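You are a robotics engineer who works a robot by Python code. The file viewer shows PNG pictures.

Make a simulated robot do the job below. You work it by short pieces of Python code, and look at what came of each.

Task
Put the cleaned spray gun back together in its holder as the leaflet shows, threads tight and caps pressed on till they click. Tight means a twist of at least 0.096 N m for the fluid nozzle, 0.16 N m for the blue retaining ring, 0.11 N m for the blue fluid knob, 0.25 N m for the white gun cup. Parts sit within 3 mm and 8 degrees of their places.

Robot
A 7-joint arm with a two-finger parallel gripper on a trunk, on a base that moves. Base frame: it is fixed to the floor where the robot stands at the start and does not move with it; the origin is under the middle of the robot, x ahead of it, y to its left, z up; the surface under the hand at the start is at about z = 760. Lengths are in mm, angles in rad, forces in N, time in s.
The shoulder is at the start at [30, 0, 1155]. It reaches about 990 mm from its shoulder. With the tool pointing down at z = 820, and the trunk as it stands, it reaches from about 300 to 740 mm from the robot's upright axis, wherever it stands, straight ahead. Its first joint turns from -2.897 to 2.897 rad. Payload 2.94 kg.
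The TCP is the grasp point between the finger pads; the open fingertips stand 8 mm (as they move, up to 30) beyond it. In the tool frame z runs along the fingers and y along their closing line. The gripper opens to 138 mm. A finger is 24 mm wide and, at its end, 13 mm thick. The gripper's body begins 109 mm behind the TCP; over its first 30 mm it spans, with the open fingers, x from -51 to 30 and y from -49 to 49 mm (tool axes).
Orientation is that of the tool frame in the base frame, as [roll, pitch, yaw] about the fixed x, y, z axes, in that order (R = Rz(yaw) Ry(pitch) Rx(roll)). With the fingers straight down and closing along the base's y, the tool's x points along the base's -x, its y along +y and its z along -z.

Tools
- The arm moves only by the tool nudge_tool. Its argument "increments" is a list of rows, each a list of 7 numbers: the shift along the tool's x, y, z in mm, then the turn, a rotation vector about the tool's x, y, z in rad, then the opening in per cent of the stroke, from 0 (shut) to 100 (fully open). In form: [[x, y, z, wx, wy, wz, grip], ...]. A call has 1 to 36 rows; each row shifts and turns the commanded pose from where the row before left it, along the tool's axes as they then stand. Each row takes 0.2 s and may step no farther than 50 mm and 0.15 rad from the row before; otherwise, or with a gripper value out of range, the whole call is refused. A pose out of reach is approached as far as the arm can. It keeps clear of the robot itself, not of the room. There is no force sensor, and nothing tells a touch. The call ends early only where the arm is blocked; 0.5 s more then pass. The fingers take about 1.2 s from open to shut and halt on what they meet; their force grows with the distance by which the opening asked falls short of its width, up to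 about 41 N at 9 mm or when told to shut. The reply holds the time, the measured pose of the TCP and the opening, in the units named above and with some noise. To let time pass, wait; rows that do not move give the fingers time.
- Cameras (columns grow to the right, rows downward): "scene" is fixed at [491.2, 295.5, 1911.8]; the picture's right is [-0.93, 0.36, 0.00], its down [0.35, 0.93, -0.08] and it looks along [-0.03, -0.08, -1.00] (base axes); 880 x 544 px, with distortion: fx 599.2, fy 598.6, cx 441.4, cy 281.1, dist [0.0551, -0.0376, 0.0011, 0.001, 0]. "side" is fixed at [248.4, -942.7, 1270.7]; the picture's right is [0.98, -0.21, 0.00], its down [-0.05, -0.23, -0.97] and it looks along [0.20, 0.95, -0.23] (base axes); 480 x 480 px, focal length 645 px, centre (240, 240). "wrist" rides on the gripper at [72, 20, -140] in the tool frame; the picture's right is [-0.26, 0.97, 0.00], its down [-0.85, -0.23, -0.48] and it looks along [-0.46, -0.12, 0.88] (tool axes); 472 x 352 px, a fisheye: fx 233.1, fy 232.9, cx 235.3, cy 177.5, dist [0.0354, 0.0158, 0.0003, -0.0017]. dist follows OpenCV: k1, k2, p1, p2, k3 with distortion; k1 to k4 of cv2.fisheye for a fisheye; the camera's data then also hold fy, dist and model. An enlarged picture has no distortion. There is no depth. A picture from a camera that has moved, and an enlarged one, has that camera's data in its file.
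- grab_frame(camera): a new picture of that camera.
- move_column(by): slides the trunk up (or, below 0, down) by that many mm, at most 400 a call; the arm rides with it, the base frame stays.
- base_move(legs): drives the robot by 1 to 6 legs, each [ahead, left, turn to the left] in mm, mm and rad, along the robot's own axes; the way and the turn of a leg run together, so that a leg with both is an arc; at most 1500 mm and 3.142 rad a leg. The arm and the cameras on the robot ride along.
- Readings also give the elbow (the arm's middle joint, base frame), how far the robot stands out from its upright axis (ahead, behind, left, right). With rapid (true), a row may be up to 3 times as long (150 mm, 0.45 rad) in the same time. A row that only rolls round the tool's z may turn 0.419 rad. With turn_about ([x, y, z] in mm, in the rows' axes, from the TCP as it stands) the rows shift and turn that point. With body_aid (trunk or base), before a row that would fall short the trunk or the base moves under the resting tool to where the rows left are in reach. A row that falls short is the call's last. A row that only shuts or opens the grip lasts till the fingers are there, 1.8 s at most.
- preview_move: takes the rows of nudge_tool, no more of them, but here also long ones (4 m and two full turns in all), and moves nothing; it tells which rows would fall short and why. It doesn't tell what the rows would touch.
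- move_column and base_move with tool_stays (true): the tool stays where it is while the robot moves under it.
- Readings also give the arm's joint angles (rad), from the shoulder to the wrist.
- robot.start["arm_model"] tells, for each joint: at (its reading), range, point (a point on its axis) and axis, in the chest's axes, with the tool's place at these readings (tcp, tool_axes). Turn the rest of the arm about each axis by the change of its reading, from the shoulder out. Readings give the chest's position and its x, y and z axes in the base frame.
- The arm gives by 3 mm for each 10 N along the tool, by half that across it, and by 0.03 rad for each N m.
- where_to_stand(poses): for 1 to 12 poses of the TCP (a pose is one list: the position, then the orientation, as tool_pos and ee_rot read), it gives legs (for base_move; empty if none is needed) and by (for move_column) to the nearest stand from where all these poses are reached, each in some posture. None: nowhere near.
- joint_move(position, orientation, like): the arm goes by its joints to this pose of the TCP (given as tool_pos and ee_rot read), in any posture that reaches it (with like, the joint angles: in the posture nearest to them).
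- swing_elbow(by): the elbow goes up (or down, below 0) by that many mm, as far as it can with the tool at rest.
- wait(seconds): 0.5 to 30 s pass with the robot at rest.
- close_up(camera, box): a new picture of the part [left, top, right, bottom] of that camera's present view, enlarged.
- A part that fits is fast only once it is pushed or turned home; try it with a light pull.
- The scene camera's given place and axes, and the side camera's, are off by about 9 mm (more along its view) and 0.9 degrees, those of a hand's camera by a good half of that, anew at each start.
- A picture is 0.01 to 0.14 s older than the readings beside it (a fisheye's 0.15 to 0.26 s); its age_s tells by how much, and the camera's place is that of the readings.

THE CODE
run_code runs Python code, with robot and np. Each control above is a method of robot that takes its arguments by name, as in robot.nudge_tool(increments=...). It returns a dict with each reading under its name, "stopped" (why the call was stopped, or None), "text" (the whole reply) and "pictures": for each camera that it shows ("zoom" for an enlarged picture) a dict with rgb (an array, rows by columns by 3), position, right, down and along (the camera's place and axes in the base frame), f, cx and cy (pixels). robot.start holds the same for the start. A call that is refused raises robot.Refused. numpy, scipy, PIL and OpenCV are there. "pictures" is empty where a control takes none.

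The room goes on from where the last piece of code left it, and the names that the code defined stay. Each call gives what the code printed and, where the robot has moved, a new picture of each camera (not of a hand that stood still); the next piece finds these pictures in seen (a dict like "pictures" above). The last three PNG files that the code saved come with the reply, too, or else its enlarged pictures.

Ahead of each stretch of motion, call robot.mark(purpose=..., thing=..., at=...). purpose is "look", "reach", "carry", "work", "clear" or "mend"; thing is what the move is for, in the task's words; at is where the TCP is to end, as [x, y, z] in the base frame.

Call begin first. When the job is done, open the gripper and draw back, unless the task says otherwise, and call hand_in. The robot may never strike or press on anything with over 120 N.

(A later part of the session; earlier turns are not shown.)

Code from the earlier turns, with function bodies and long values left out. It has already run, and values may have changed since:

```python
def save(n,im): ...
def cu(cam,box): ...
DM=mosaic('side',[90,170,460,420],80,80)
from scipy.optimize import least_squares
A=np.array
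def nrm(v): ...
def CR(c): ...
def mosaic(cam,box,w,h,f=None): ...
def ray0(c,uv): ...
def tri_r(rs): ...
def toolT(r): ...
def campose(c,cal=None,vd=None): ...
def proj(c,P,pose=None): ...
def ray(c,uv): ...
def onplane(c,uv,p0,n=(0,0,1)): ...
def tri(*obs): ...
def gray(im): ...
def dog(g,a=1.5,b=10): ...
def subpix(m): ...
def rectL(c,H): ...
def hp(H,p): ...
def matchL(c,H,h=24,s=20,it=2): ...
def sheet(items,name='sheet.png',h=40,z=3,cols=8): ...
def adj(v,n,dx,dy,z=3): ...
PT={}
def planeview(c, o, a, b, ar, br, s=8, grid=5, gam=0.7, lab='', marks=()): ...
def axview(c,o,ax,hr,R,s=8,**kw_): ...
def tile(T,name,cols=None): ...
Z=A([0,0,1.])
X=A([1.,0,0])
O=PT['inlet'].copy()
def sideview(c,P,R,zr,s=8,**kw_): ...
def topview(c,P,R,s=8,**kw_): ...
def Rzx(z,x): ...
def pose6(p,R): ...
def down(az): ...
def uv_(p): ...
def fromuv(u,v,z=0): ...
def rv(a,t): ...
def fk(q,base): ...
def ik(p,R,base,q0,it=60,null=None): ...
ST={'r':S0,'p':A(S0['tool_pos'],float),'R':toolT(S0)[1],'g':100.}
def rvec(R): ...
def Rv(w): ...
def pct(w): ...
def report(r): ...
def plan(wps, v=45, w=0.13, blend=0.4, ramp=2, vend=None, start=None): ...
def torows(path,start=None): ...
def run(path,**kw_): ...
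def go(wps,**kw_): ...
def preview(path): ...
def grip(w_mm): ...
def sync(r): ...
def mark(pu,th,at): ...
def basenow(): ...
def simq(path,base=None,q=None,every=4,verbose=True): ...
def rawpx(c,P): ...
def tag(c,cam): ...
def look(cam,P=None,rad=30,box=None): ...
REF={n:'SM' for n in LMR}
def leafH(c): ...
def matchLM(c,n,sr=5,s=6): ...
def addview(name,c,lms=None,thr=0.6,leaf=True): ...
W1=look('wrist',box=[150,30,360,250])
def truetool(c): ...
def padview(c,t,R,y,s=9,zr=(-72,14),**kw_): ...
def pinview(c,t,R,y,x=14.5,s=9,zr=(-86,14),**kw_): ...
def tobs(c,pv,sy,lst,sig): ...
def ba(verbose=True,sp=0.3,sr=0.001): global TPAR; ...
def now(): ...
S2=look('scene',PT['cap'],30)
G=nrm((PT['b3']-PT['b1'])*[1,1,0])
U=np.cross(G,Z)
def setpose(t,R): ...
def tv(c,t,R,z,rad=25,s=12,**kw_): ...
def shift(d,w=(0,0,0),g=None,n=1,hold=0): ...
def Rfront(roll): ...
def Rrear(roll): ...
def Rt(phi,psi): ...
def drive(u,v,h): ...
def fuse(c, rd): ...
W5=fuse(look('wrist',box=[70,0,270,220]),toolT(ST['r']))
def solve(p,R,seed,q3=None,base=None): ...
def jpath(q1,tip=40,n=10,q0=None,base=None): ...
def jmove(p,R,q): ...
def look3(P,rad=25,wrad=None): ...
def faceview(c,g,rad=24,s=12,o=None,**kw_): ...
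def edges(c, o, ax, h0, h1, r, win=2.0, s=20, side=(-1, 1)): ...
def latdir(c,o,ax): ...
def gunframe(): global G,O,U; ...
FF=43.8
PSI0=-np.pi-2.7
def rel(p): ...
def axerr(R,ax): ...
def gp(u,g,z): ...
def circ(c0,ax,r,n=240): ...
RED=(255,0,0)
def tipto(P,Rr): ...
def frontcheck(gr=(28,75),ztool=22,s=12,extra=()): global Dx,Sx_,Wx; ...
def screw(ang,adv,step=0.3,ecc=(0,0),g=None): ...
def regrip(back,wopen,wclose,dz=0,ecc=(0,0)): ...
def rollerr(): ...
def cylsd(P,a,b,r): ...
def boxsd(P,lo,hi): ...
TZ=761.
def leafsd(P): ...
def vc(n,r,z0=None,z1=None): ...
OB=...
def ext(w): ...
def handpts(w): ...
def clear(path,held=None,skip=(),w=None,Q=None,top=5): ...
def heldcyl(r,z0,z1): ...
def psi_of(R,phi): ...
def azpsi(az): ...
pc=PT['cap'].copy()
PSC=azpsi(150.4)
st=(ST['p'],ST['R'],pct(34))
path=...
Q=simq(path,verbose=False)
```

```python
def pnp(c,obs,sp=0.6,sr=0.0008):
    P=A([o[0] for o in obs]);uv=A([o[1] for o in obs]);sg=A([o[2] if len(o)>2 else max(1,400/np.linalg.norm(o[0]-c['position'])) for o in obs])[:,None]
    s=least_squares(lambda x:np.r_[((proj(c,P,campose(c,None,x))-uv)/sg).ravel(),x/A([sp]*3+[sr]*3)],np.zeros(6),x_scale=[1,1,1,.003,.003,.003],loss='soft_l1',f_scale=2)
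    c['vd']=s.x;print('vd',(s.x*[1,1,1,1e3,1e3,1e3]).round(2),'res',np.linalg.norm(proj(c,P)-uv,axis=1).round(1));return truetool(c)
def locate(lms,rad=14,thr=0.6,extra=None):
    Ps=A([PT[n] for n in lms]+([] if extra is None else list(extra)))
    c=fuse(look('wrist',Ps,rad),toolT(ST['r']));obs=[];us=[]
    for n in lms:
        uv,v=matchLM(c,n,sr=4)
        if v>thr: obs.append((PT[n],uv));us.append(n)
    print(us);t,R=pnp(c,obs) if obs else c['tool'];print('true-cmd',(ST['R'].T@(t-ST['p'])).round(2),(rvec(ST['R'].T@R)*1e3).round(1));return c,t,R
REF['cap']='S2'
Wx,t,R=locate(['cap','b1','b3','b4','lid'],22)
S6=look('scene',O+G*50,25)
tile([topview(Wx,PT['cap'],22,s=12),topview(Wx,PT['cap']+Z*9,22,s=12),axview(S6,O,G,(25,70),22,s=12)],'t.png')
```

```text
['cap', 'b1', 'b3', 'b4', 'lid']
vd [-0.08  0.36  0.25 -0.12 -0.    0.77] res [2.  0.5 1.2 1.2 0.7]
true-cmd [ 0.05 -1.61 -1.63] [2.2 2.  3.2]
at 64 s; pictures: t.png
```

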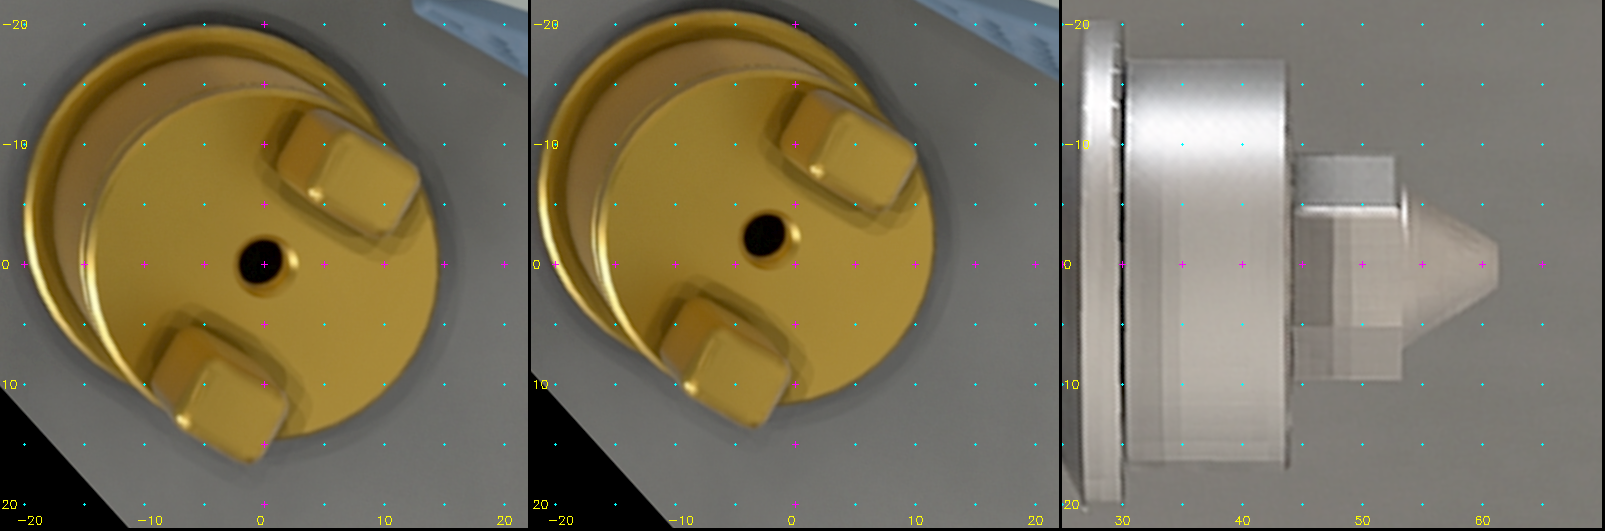

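```python
setpose(t,R)
go([(pc,Rt(0,PSC),pct(44))],v=18)
grip(0)
Wa=fuse(look('wrist',PT['cap'],22),toolT(ST['r']));Da=look('side',PT['cap'],25)
t,R=Wa['tool'];zt=(PT['cap']-t)@R[:,2];print(zt)
tile([tv(Wa,t,R,zt,24,s=11),tv(Wa,t,R,zt-9,24,s=11),sideview(Da,PT['cap'],28,(-20,28),s=11)],'t.png')
```

```text
t 65.1 uvz [361.5 -67.2 794.5] err(tool) [0.2  0.03 3.1 ] [ 1.6 -6.   2. ] w 48.1 q [ 0.35  0.69 -0.01  2.31  0.04  0.13  0.3 ] chest z 1154.8 
t 65.9 uvz [361.4 -66.9 794.4] err(tool) [0.48 0.11 3.2 ] [ 1.6 -6.   2. ] w 29.6 q [ 0.35  0.69 -0.01  2.31  0.04  0.13  0.3 ] chest z 1154.8 
13.482960935659353
at 66 s; pictures: scene, wrist, side, t.png
```

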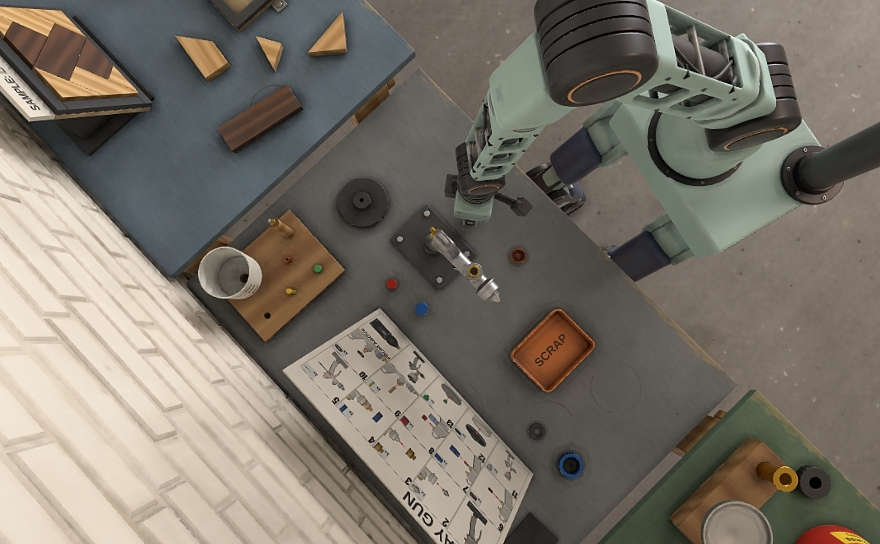

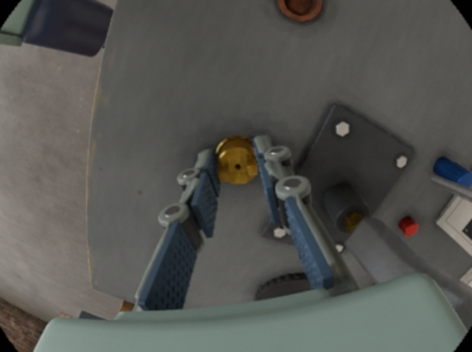

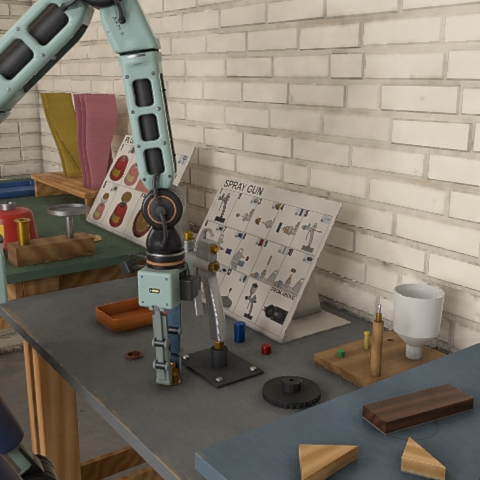

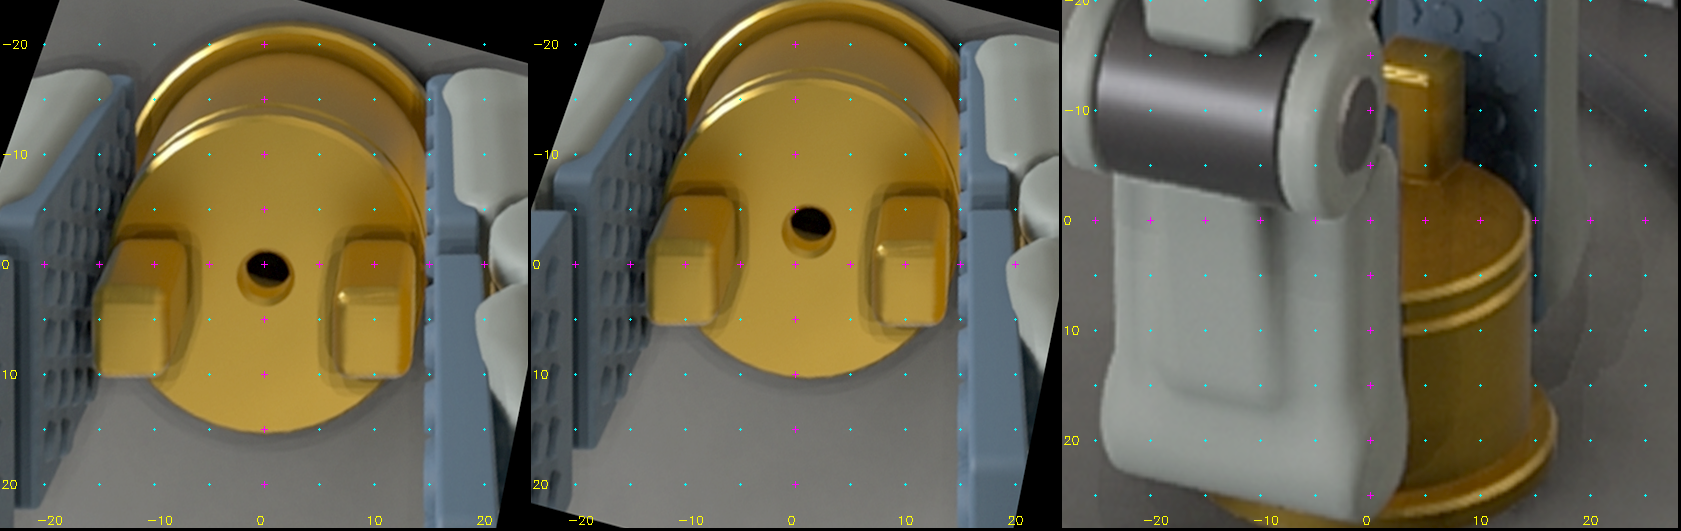

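```python
setpose(*Wa['tool'])
TIP=A([-0.9,0,33.5]);RR=Rt(-90,-np.pi)
del OB['cap']
held=heldcyl(17,5,33.5)
path=plan([(ST['p']+Z*55,Rt(0,PSC-0.15),None,22),(fromuv(352,5,880),Rt(-13,-1.1),None,25),(fromuv(385,135,935),Rt(-55,-2.1)),(gp(0,138,0),Rt(-88,-2.95)),(tipto(gp(0,74,0),RR),RR,None,15)],w=0.145)
Q=simq(path);clear(path[2:],held=held,w=30,Q=Q[2:]);preview(path);
```

```text
0 [360.9 -65.9 801.5] [ 0.35  0.67 -0.01  2.32  0.03  0.14  0.29] elbow [ 290.3  -15.2 1414.5] 
4 [357.1 -35.2 862.7] [ 0.07  0.46 -0.15  2.44 -0.12  0.22  0.33] elbow [ 258.9   61.8 1462.9] 
8 [360.2  37.2 893.6] [-0.82  0.47 -0.56  2.46 -0.4   0.4   0.69] elbow [ 247.6  212.4 1462. ] 
12 [375.3  96.4 918.7] [-1.12  0.62 -0.47  2.29 -0.51  0.79  0.68] elbow [ 238.4  293.1 1431.1] 
16 [401.3 139.9 936. ] [-1.18  0.82 -0.35  2.03 -0.57  1.16  0.41] elbow [ 255.2  346.2 1377.9] 
20 [442.6 161.3 942.6] [-1.13  1.07 -0.27  1.73 -0.66  1.51 -0.01] elbow [ 293.   376.3 1298.6] 
24 [462.7 144.8 945.9] [-1.08  1.17 -0.24  1.68 -0.79  1.62 -0.34] elbow [ 313.9  375.4 1263.3] 
25 [462.7 140.  946.1] [-1.07  1.17 -0.24  1.68 -0.8   1.61 -0.36] elbow [ 315.9  373.6 1263.3] 
clearance [((14.6, 23), 'nozzle'), ((19.8, 0), 'barrel'), ((20.9, 1), 'head'), ((25.7, 3), 'inlet'), ((27.8, 1), 'hook')] rows 24
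26 rows; every row is in reach
at 66 s; pictures: scene, wrist, side
```

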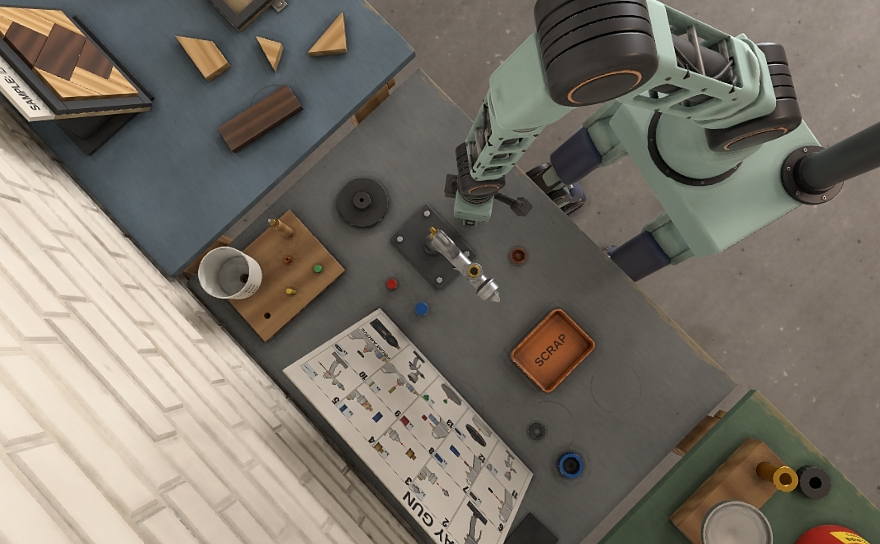

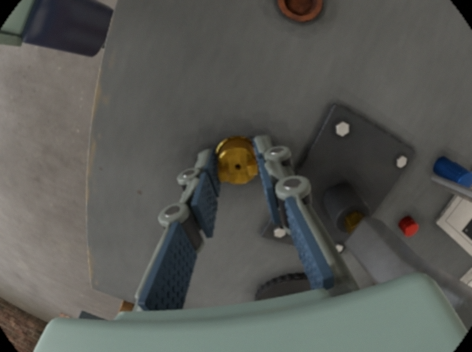

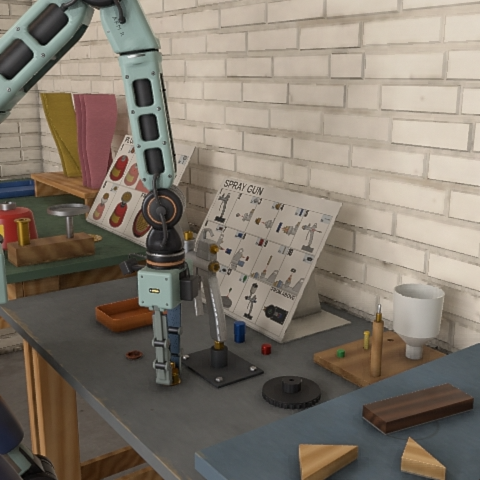

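```python
mark('carry','air cap',tipto(gp(0,FF,0),RR))
path=plan([(ST['p']+Z*55-U*4,Rt(0,PSC-0.15),None,22),(fromuv(350,5,880),Rt(-13,-1.1),None,25),(fromuv(385,140,935),Rt(-55,-2.1)),(gp(0,140,0),Rt(-88,-2.98)),(tipto(gp(0,84,0),RR),RR,None,15),(tipto(gp(0,72,0),RR),RR,None,5)],w=0.145)
run(path)
```

```text
t 72.0 uvz [463.  137.5 949.2] err(tool) [ 3.12 -0.3   0.48] [ 4.7 -3.7 -0.9] w 29.6 q [-1.07  1.16 -0.24  1.7  -0.81  1.6  -0.36] chest z 1155.7
at 72 s; pictures: scene, wrist, side
```

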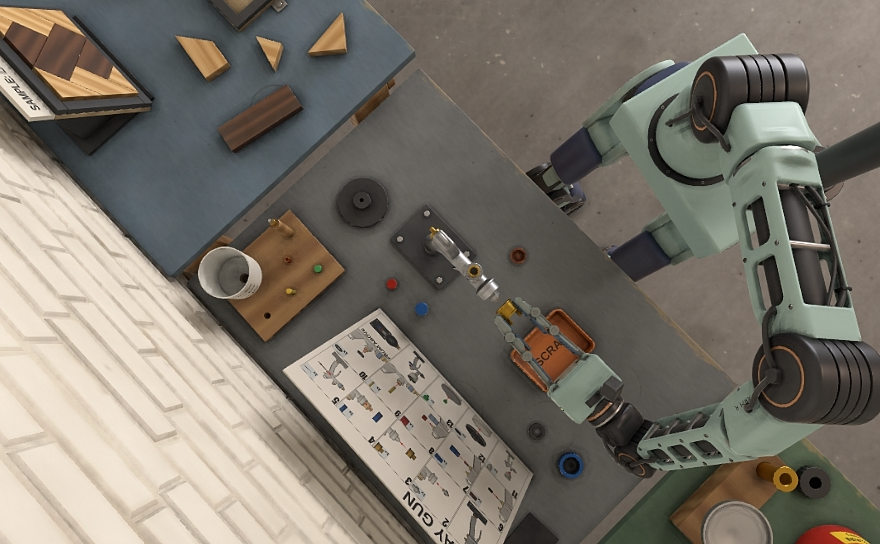

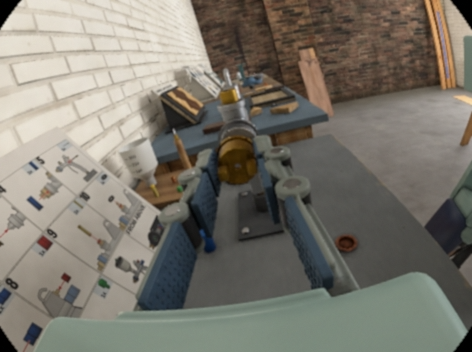

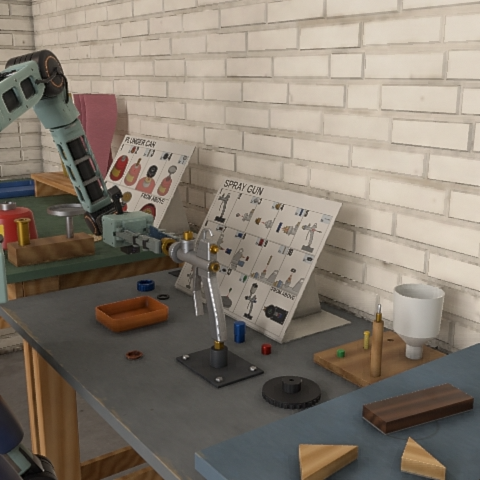

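```python
frontcheck((38,100),s=11);
```

```text
tip by readings [ 0.43 71.77  2.46] cmd [-0. 72.  0.] [ 3.4 -4.3]
at 72 s; pictures: t.png
```

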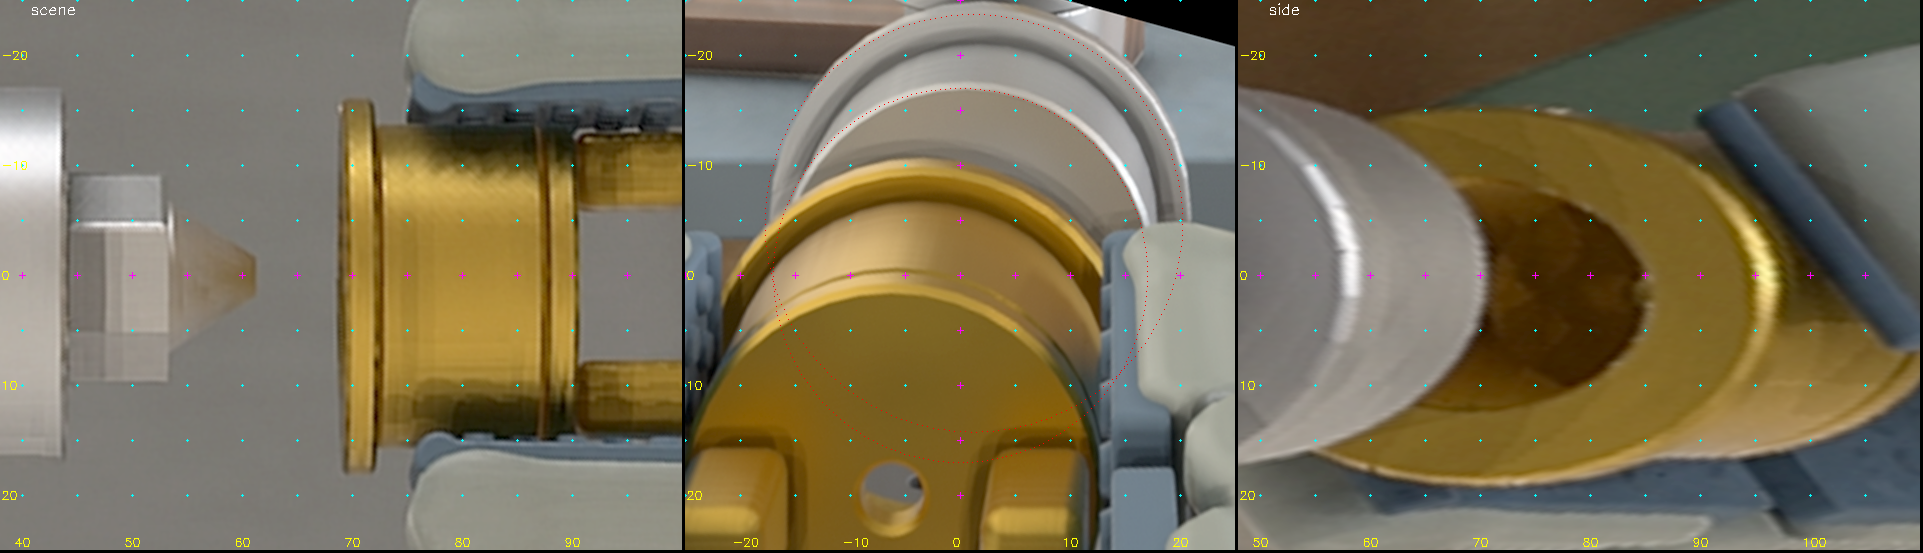

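```python
TIP=A([-0.9,0,35.7])
def fixtip(u,g,z):
    # the held part's tip is measured at (u,g,z): re-zero the commanded position
    ST['p']=gp(u,g,z)-ST['R']@TIP
def line(pts,Rr=None,g=None):
    Rr=ST['R'] if Rr is None else Rr;g=ST['g'] if g is None else g
    return run([(tipto(gp(*p),Rr),Rr,g) for p in pts])
fixtip(1.1,69.0,1.5)
line([(0.6,66,0.8),(0.2,62,0.2),(0,58,0),(0,54,0),(0,51,0),(0,48,0),(0,45.5,0),(0,43.5,0),(0,42.3,0)])
frontcheck((30,80),s=12);
```

```text
t 73.8 uvz [462.6 114.  947. ] err(tool) [ 0.92  0.12 -3.48] [ 5.7 -5.8 -0.1] w 29.6 q [-1.06  1.16 -0.27  1.75 -0.82  1.54 -0.35] chest z 1154.5 
tip by readings [-0.47 46.12  1.07] cmd [ 0.  42.3  0. ] [ 4.9 -5.5]
at 74 s; pictures: scene, wrist, side, t.png
```

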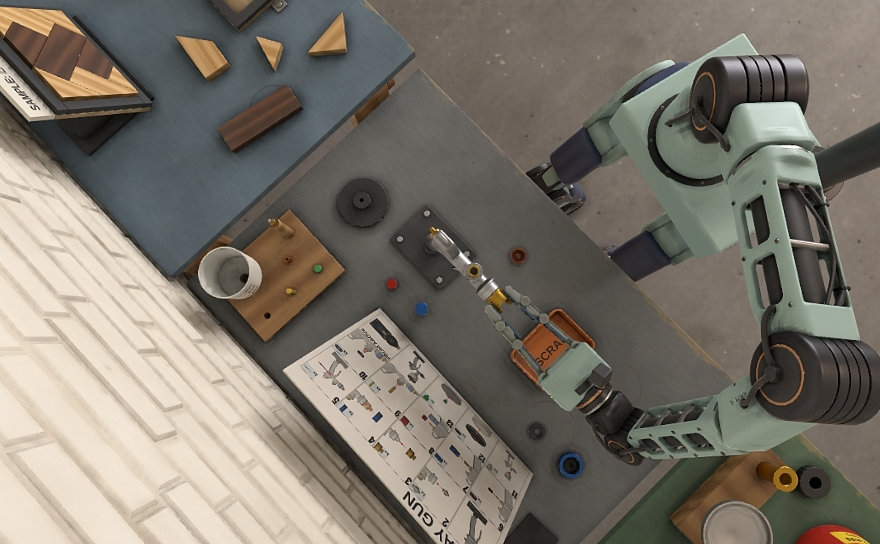

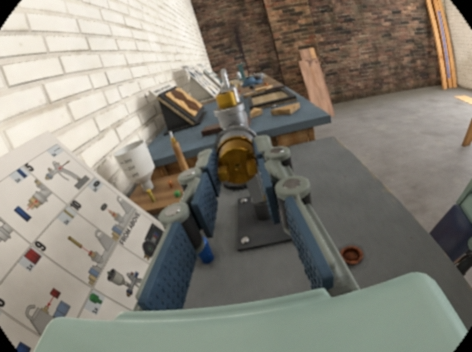

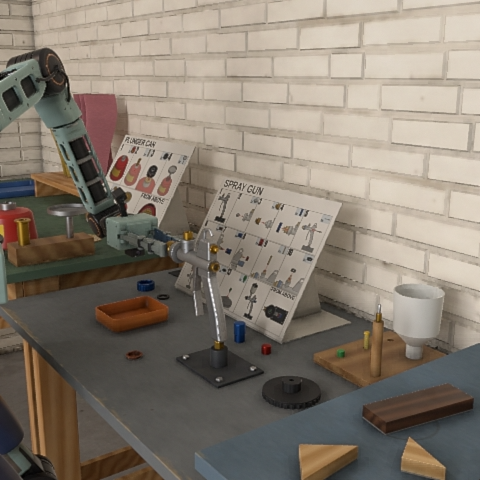

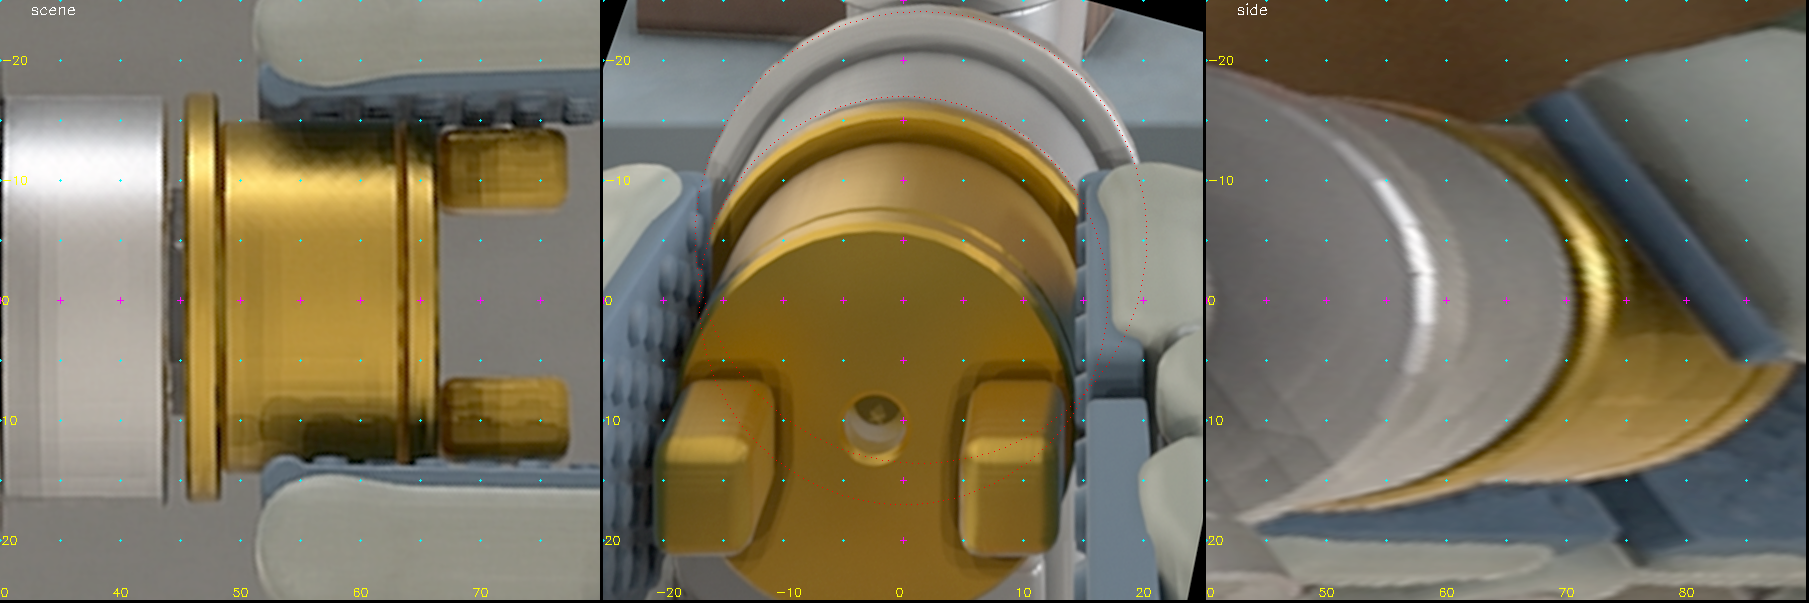

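```python
mark('work','air cap',tipto(gp(0,FF,0),RR))
line([(0,41,0),(0,39.7,0),(0,38.5,0)])
frontcheck((30,80),s=12);
```

```text
t 74.7 uvz [462.9 112.6 947.4] err(tool) [ 1.32 -0.18 -5.95] [ 4.9 -3.8  0.3] w 29.6 q [-1.06  1.16 -0.27  1.76 -0.82  1.54 -0.35] chest z 1154.1 
tip by readings [ 0.4  44.74  1.41] cmd [-0.  38.5  0. ] [ 4.  -4.9]
at 75 s; pictures: scene, wrist, side, t.png
```

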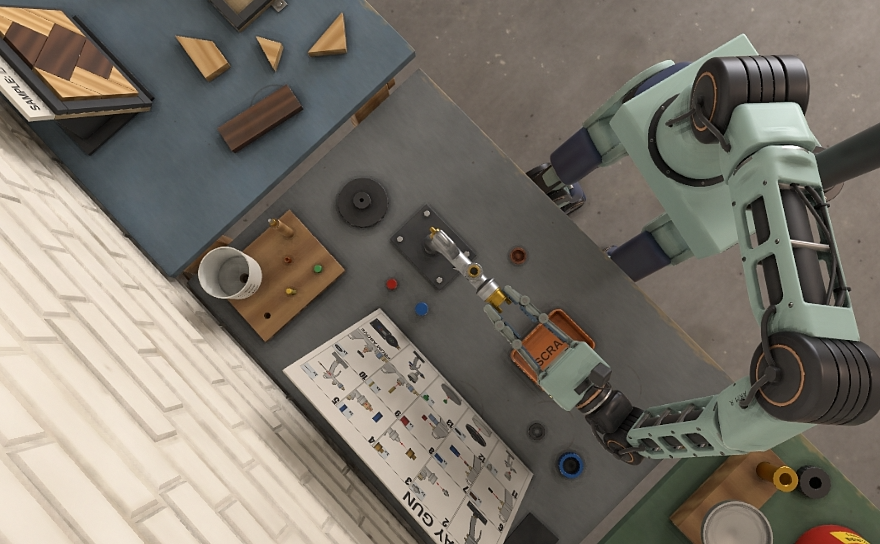

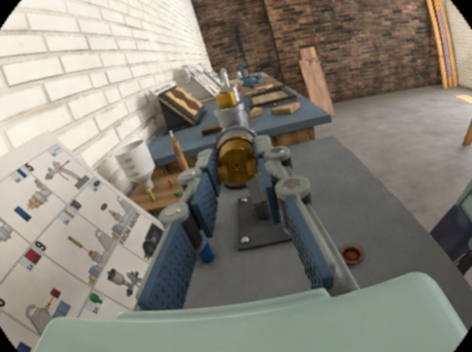

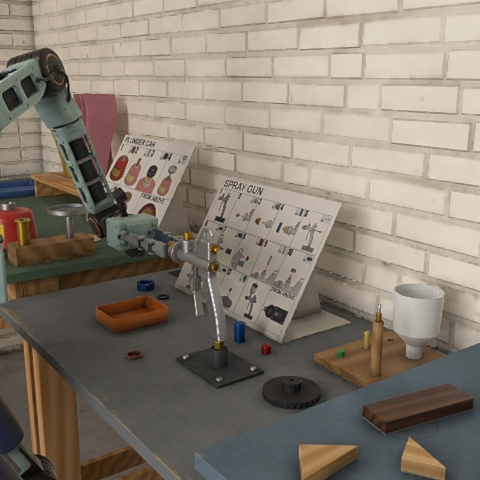

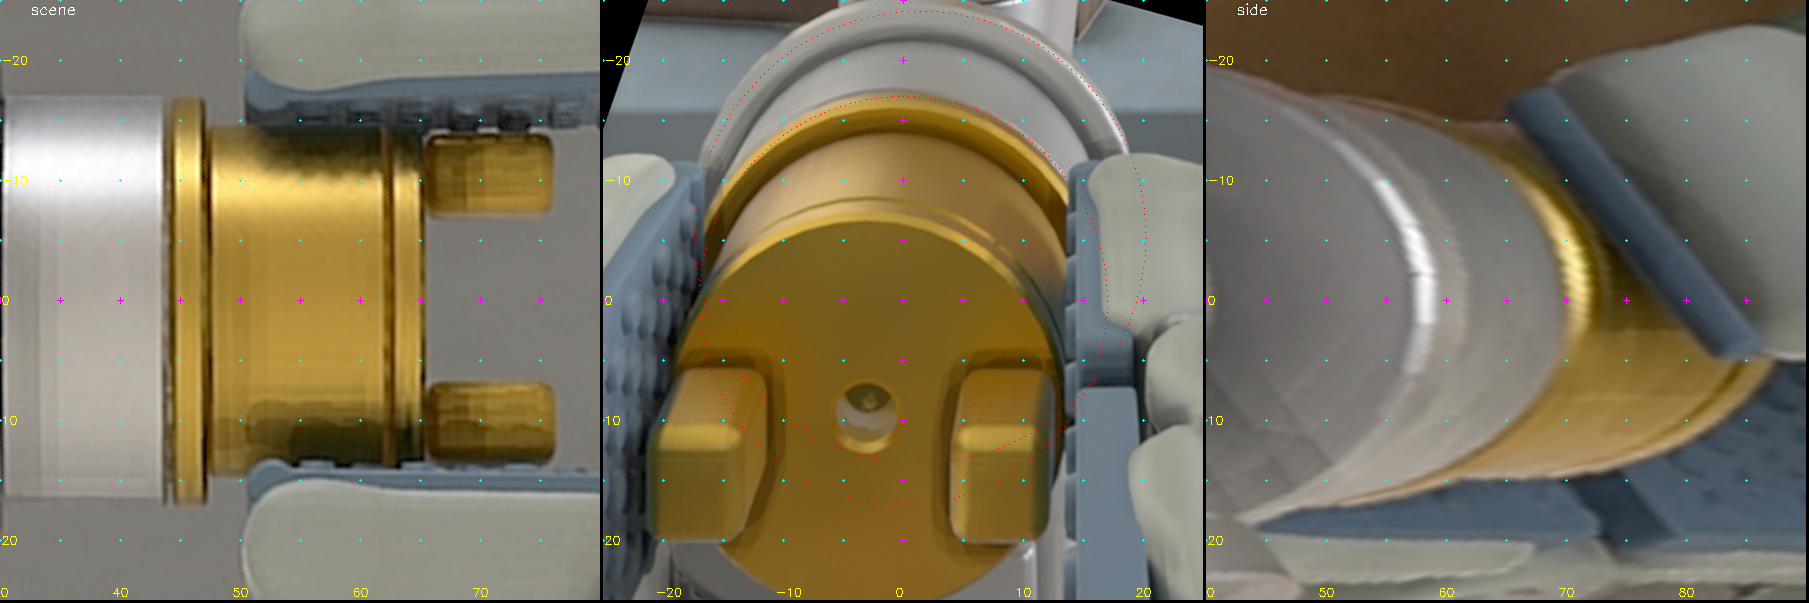

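```python
line([(0,41.5,0),(0,44.2,0),(0,45.7,0),(0,46.6,0)])
Sx_=look('scene',O+G*55,25);tile([axview(Sx_,O,G,(30,80),22,s=12)],'t.png')
```

```text
t 75.7 uvz [462.9 112.6 947.4] err(tool) [ 1.32 -0.18  2.15] [ 2.9 -6.8  0.2] w 29.6 q [-1.06  1.16 -0.27  1.75 -0.82  1.54 -0.35] chest z 1155.1
at 76 s; pictures: scene, wrist, side, t.png
```

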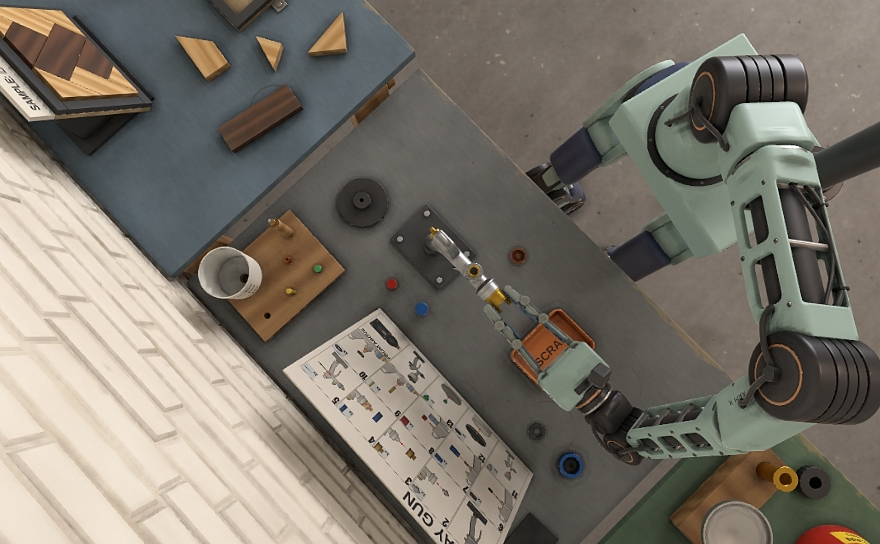

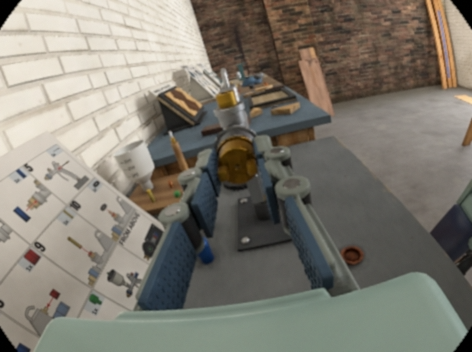

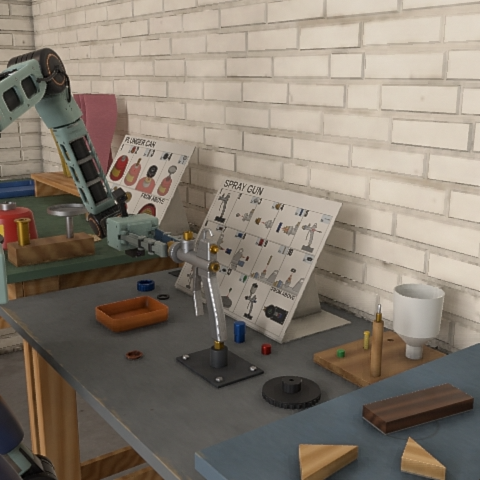

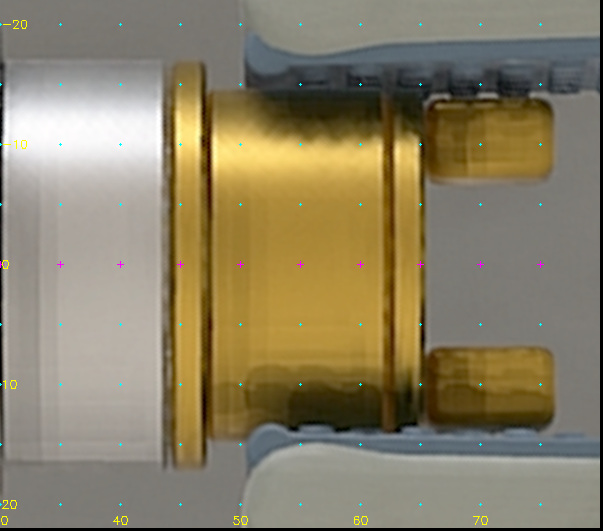

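```python
line([(0,47.6,0)])
Sx_=look('scene',O+G*55,25);S7=look('scene',PT['ring'],30)
tile([axview(Sx_,O,G,(30,80),22,s=12),topview(S7,PT['ring'],26,s=10,marks=[(circ(PT['ring'],Z,21.7),RED),(circ(PT['ring'],Z,15.5),RED)]),sideview(DM,PT['ring'],26,(-10,28),s=10)],'t.png')
```

```text
t 76.2 uvz [462.9 112.6 947.4] err(tool) [ 1.32 -0.18  3.15] [ 1.9 -4.8  0.1] w 29.6 q [-1.06  1.16 -0.27  1.75 -0.82  1.54 -0.35] chest z 1155.1
at 76 s; pictures: scene, wrist, side, t.png
```

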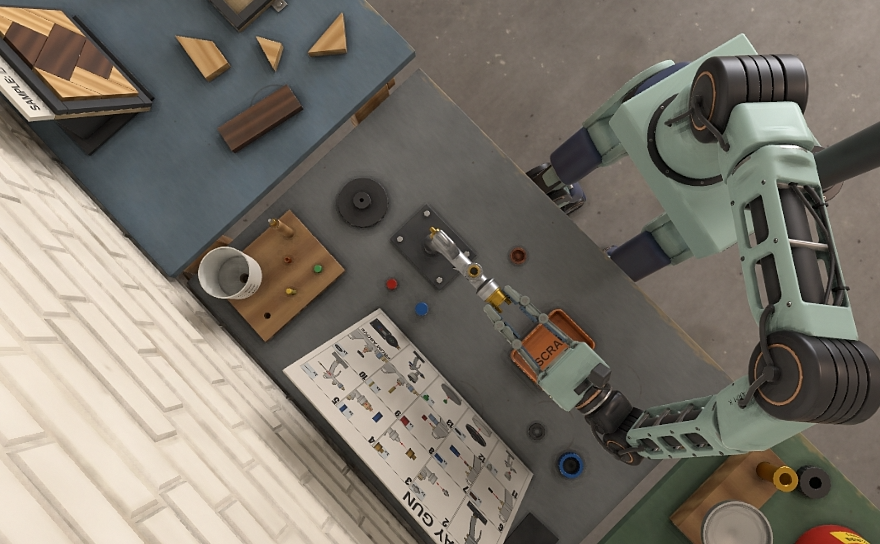

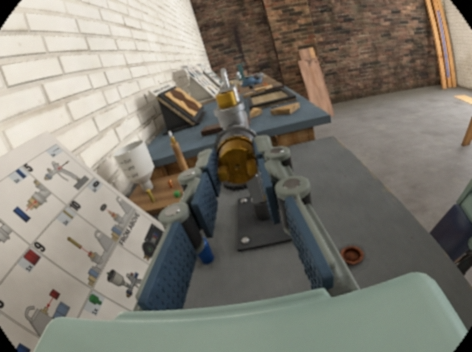

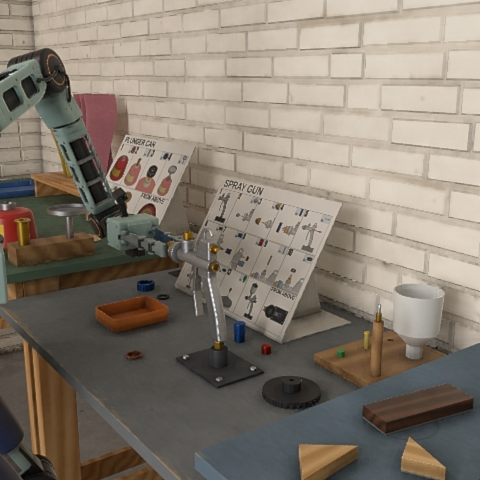

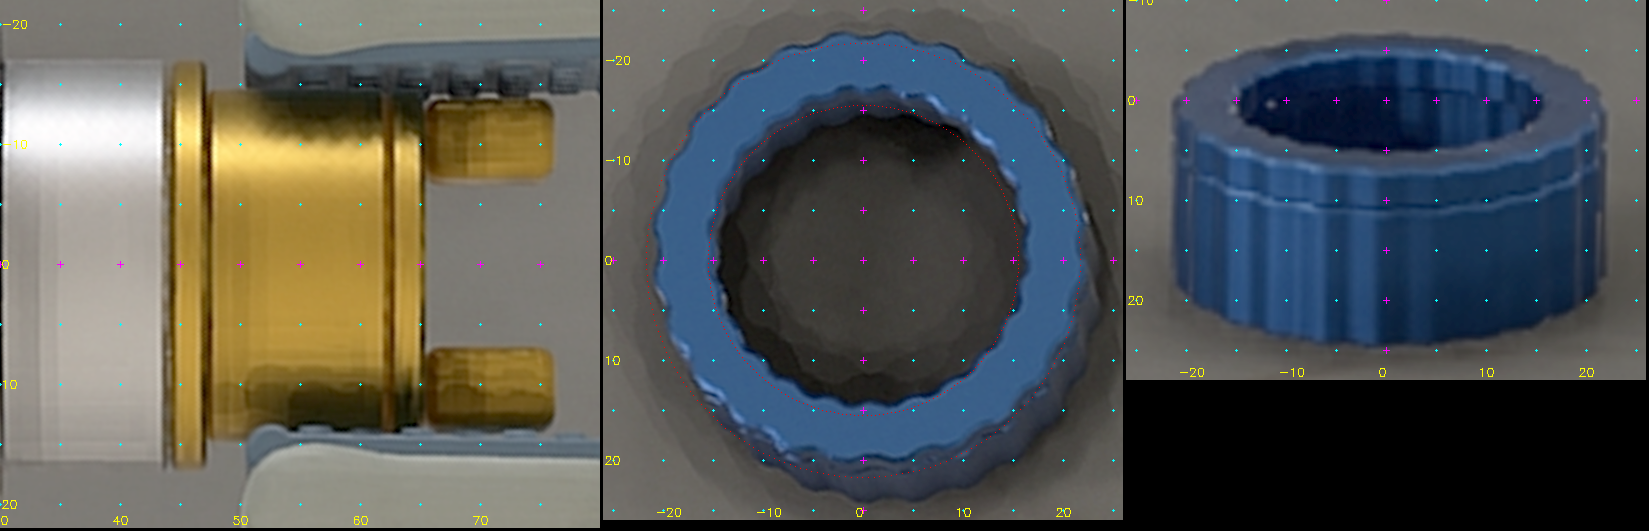

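```python
OB['aircap']=lambda P:cylsd(P,gp(0,44,0),gp(0,76,0),15)
PT['ring']=PT['ring']+A([0.5,1.4,-0.4]);PSR=-3.6
pr=PT['ring'].copy();pr[2]=PT['ring'][2]-17.7+5.5+ext(43);print(pr)
st=(ST['p'],ST['R'],pct(44))
path=plan([(gp(0,135,0),Rt(-88,-np.pi),pct(50),22),(fromuv(510,290,915),Rt(-48,-3.35),pct(62)),(pr+Z*85-G*12,Rt(-6,PSR)),(pr+Z*40,Rt(0,PSR),None,18)],w=0.145,start=st)
Q=simq(path);clear(path[3:],Q=Q[3:]);clear(plan([(pr,Rt(0,PSR))],start=path[-1]),skip=('ring',))
if 'every row' in preview(path)['text']:
    mark('clear','air cap',gp(0,135,0));grip(44);mark('reach','blue retaining ring',pr);run(path)
```

```text
[357.935 589.507 794.947]
0 [462.7 122.8 946. ] [-1.06  1.17 -0.27  1.72 -0.81  1.57 -0.36] elbow [ 317.   371.4 1266.4] 
4 [476.6 203.4 936.3] [-1.07  1.08 -0.16  1.59 -0.74  1.57 -0.49] elbow [ 306.3  367.4 1294.1] 
8 [512.7 292.9 913. ] [-0.93  0.93  0.01  1.5  -0.62  1.34 -0.75] elbow [ 315.7  320.6 1344.1] 
12 [549.5 365.7 888.1] [-0.68  0.85  0.22  1.51 -0.47  1.   -1.07] elbow [ 338.8  256.7 1368.4] 
16 [561.5 399.  840.5] [-0.53  0.92  0.33  1.53 -0.4   0.76 -1.23] elbow [ 368.4  225.  1346.7] 
17 [561.5 400.5 834.9] [-0.53  0.93  0.33  1.53 -0.39  0.74 -1.23] elbow [ 370.8  223.9 1343.7] 
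clearance [((30.0, 14), 'ring'), ((41.9, 0), 'aircap'), ((46.4, 14), 'table'), ((47.3, 14), 'leaflet'), ((57.6, 0), 'nozzle')] rows 15
clearance [((6.4, 2), 'table'), ((37.5, 2), 'leaflet'), ((47.2, 2), 'gask'), ((95.3, 2), 'tray'), ((103.3, 2), 'green tbl')] rows 3
18 rows; every row is in reach
t 77.0 uvz [461.5 114.8 947.7] err(tool) [1.62 1.16 0.94] [ 2.9 -5.8  0. ] w 43.5 q [-1.06  1.16 -0.27  1.75 -0.82  1.55 -0.35] chest z 1155.2 
t 81.2 uvz [560.3 401.2 838.2] err(tool) [-1.14  0.72 -3.25] [-0.6 -1.  -1.9] w 61.8 q [-0.52  0.92  0.34  1.54 -0.4   0.75 -1.23] chest z 1155.2
at 81 s; pictures: scene, wrist, side
```

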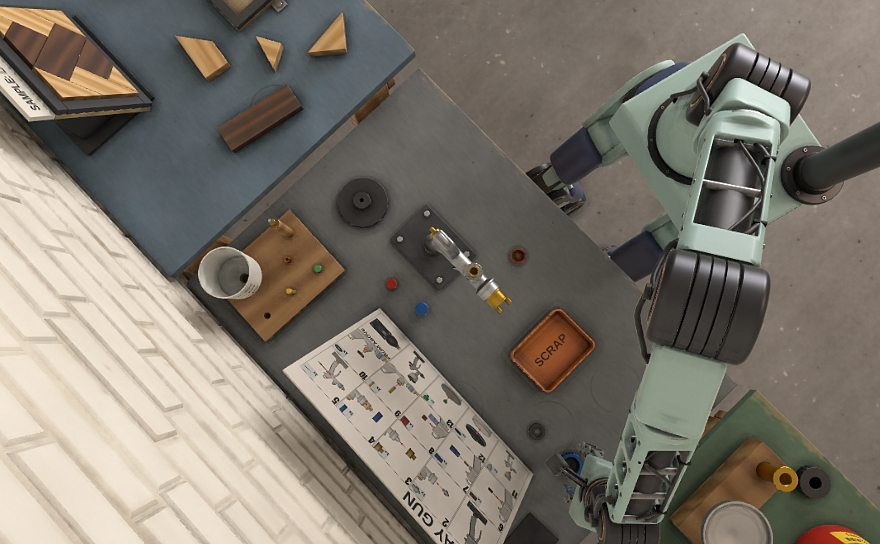

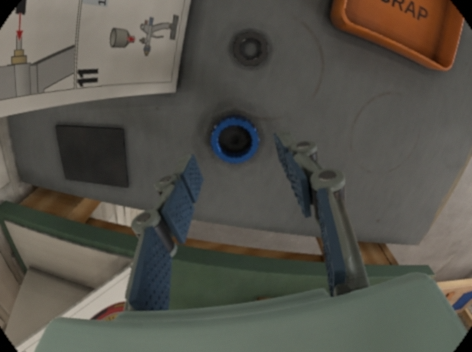

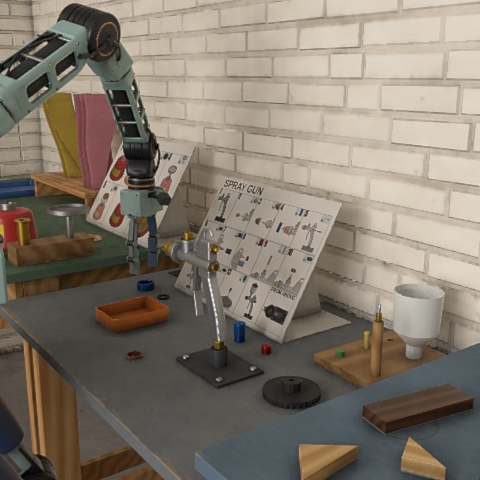

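```python
def hov(names,rads,s=10,wr=28):
    global Wx
    Wx=fuse(look('wrist',A([PT[n] for n in names]),wr),toolT(ST['r']));t,R=Wx['tool']
    tile([topview(Wx,PT[n],max(r)+6,s=s,lab=n,marks=[(circ(PT[n],Z,x),RED) for x in r]) for n,r in zip(names,rads)],'t.png')
    print('fused-cmd',(ST['R'].T@(t-ST['p'])).round(2),(rvec(ST['R'].T@R)*1e3).round(1));return t,R
t,R=hov(['ring','gask'],[(21.5,15.7),(14.8,9.5)])
```

```text
fused-cmd [-1.3   0.93 -3.01] [-1.  -0.9 -2.3]
at 81 s; pictures: t.png
```

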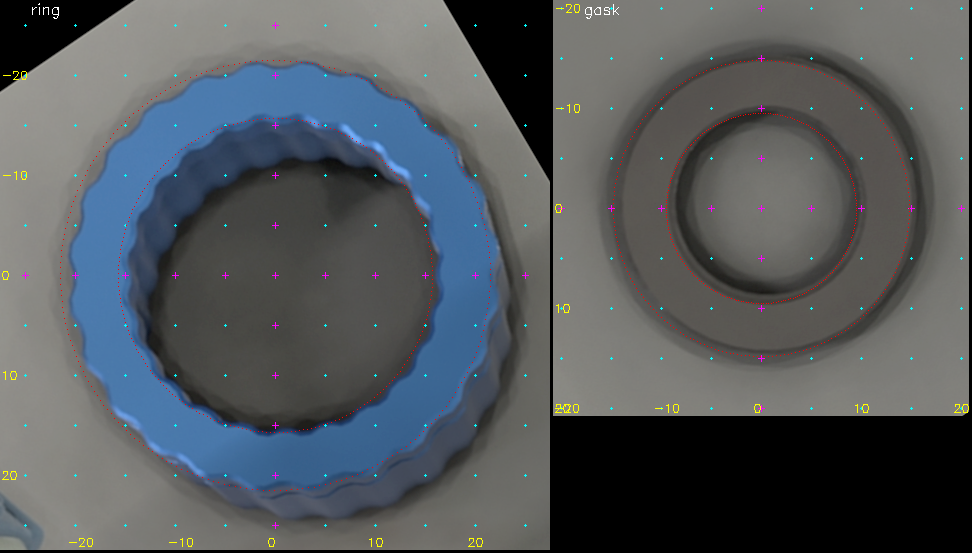

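```python
setpose(t-X*0.8,R)
go([(pr+Z*8,Rt(0,PSR),pct(56),16),(pr,Rt(0,PSR),None,6)])
grip(0)
Wa=fuse(look('wrist',PT['ring'],28),toolT(ST['r']));Da=look('side',PT['ring'],30)
t,R=Wa['tool'];zt=(PT['ring']-t)@R[:,2];print(zt)
tile([tv(Wa,t,R,zt,28,s=10,marks=[(circ(t+R[:,2]*zt,R[:,2],x),RED) for x in(21.5,15.7)]),sideview(Da,PT['ring'],36,(-20,28),s=10)],'t.png')
```

```text
t 82.7 uvz [561.6 399.9 794.2] err(tool) [0.61 0.15 0.75] [ 2.6 -1.  -3.9] w 55.8 q [-0.54  1.01  0.31  1.52 -0.43  0.68 -1.21] chest z 1155.2 
t 83.8 uvz [561.6 399.8 794.1] err(tool) [0.67 0.22 0.85] [ 2.6 -1.  -3.9] w 43.0 q [-0.54  1.01  0.31  1.52 -0.43  0.68 -1.21] chest z 1155.2 
15.960184071833295
at 84 s; pictures: scene, wrist, side, t.png
```

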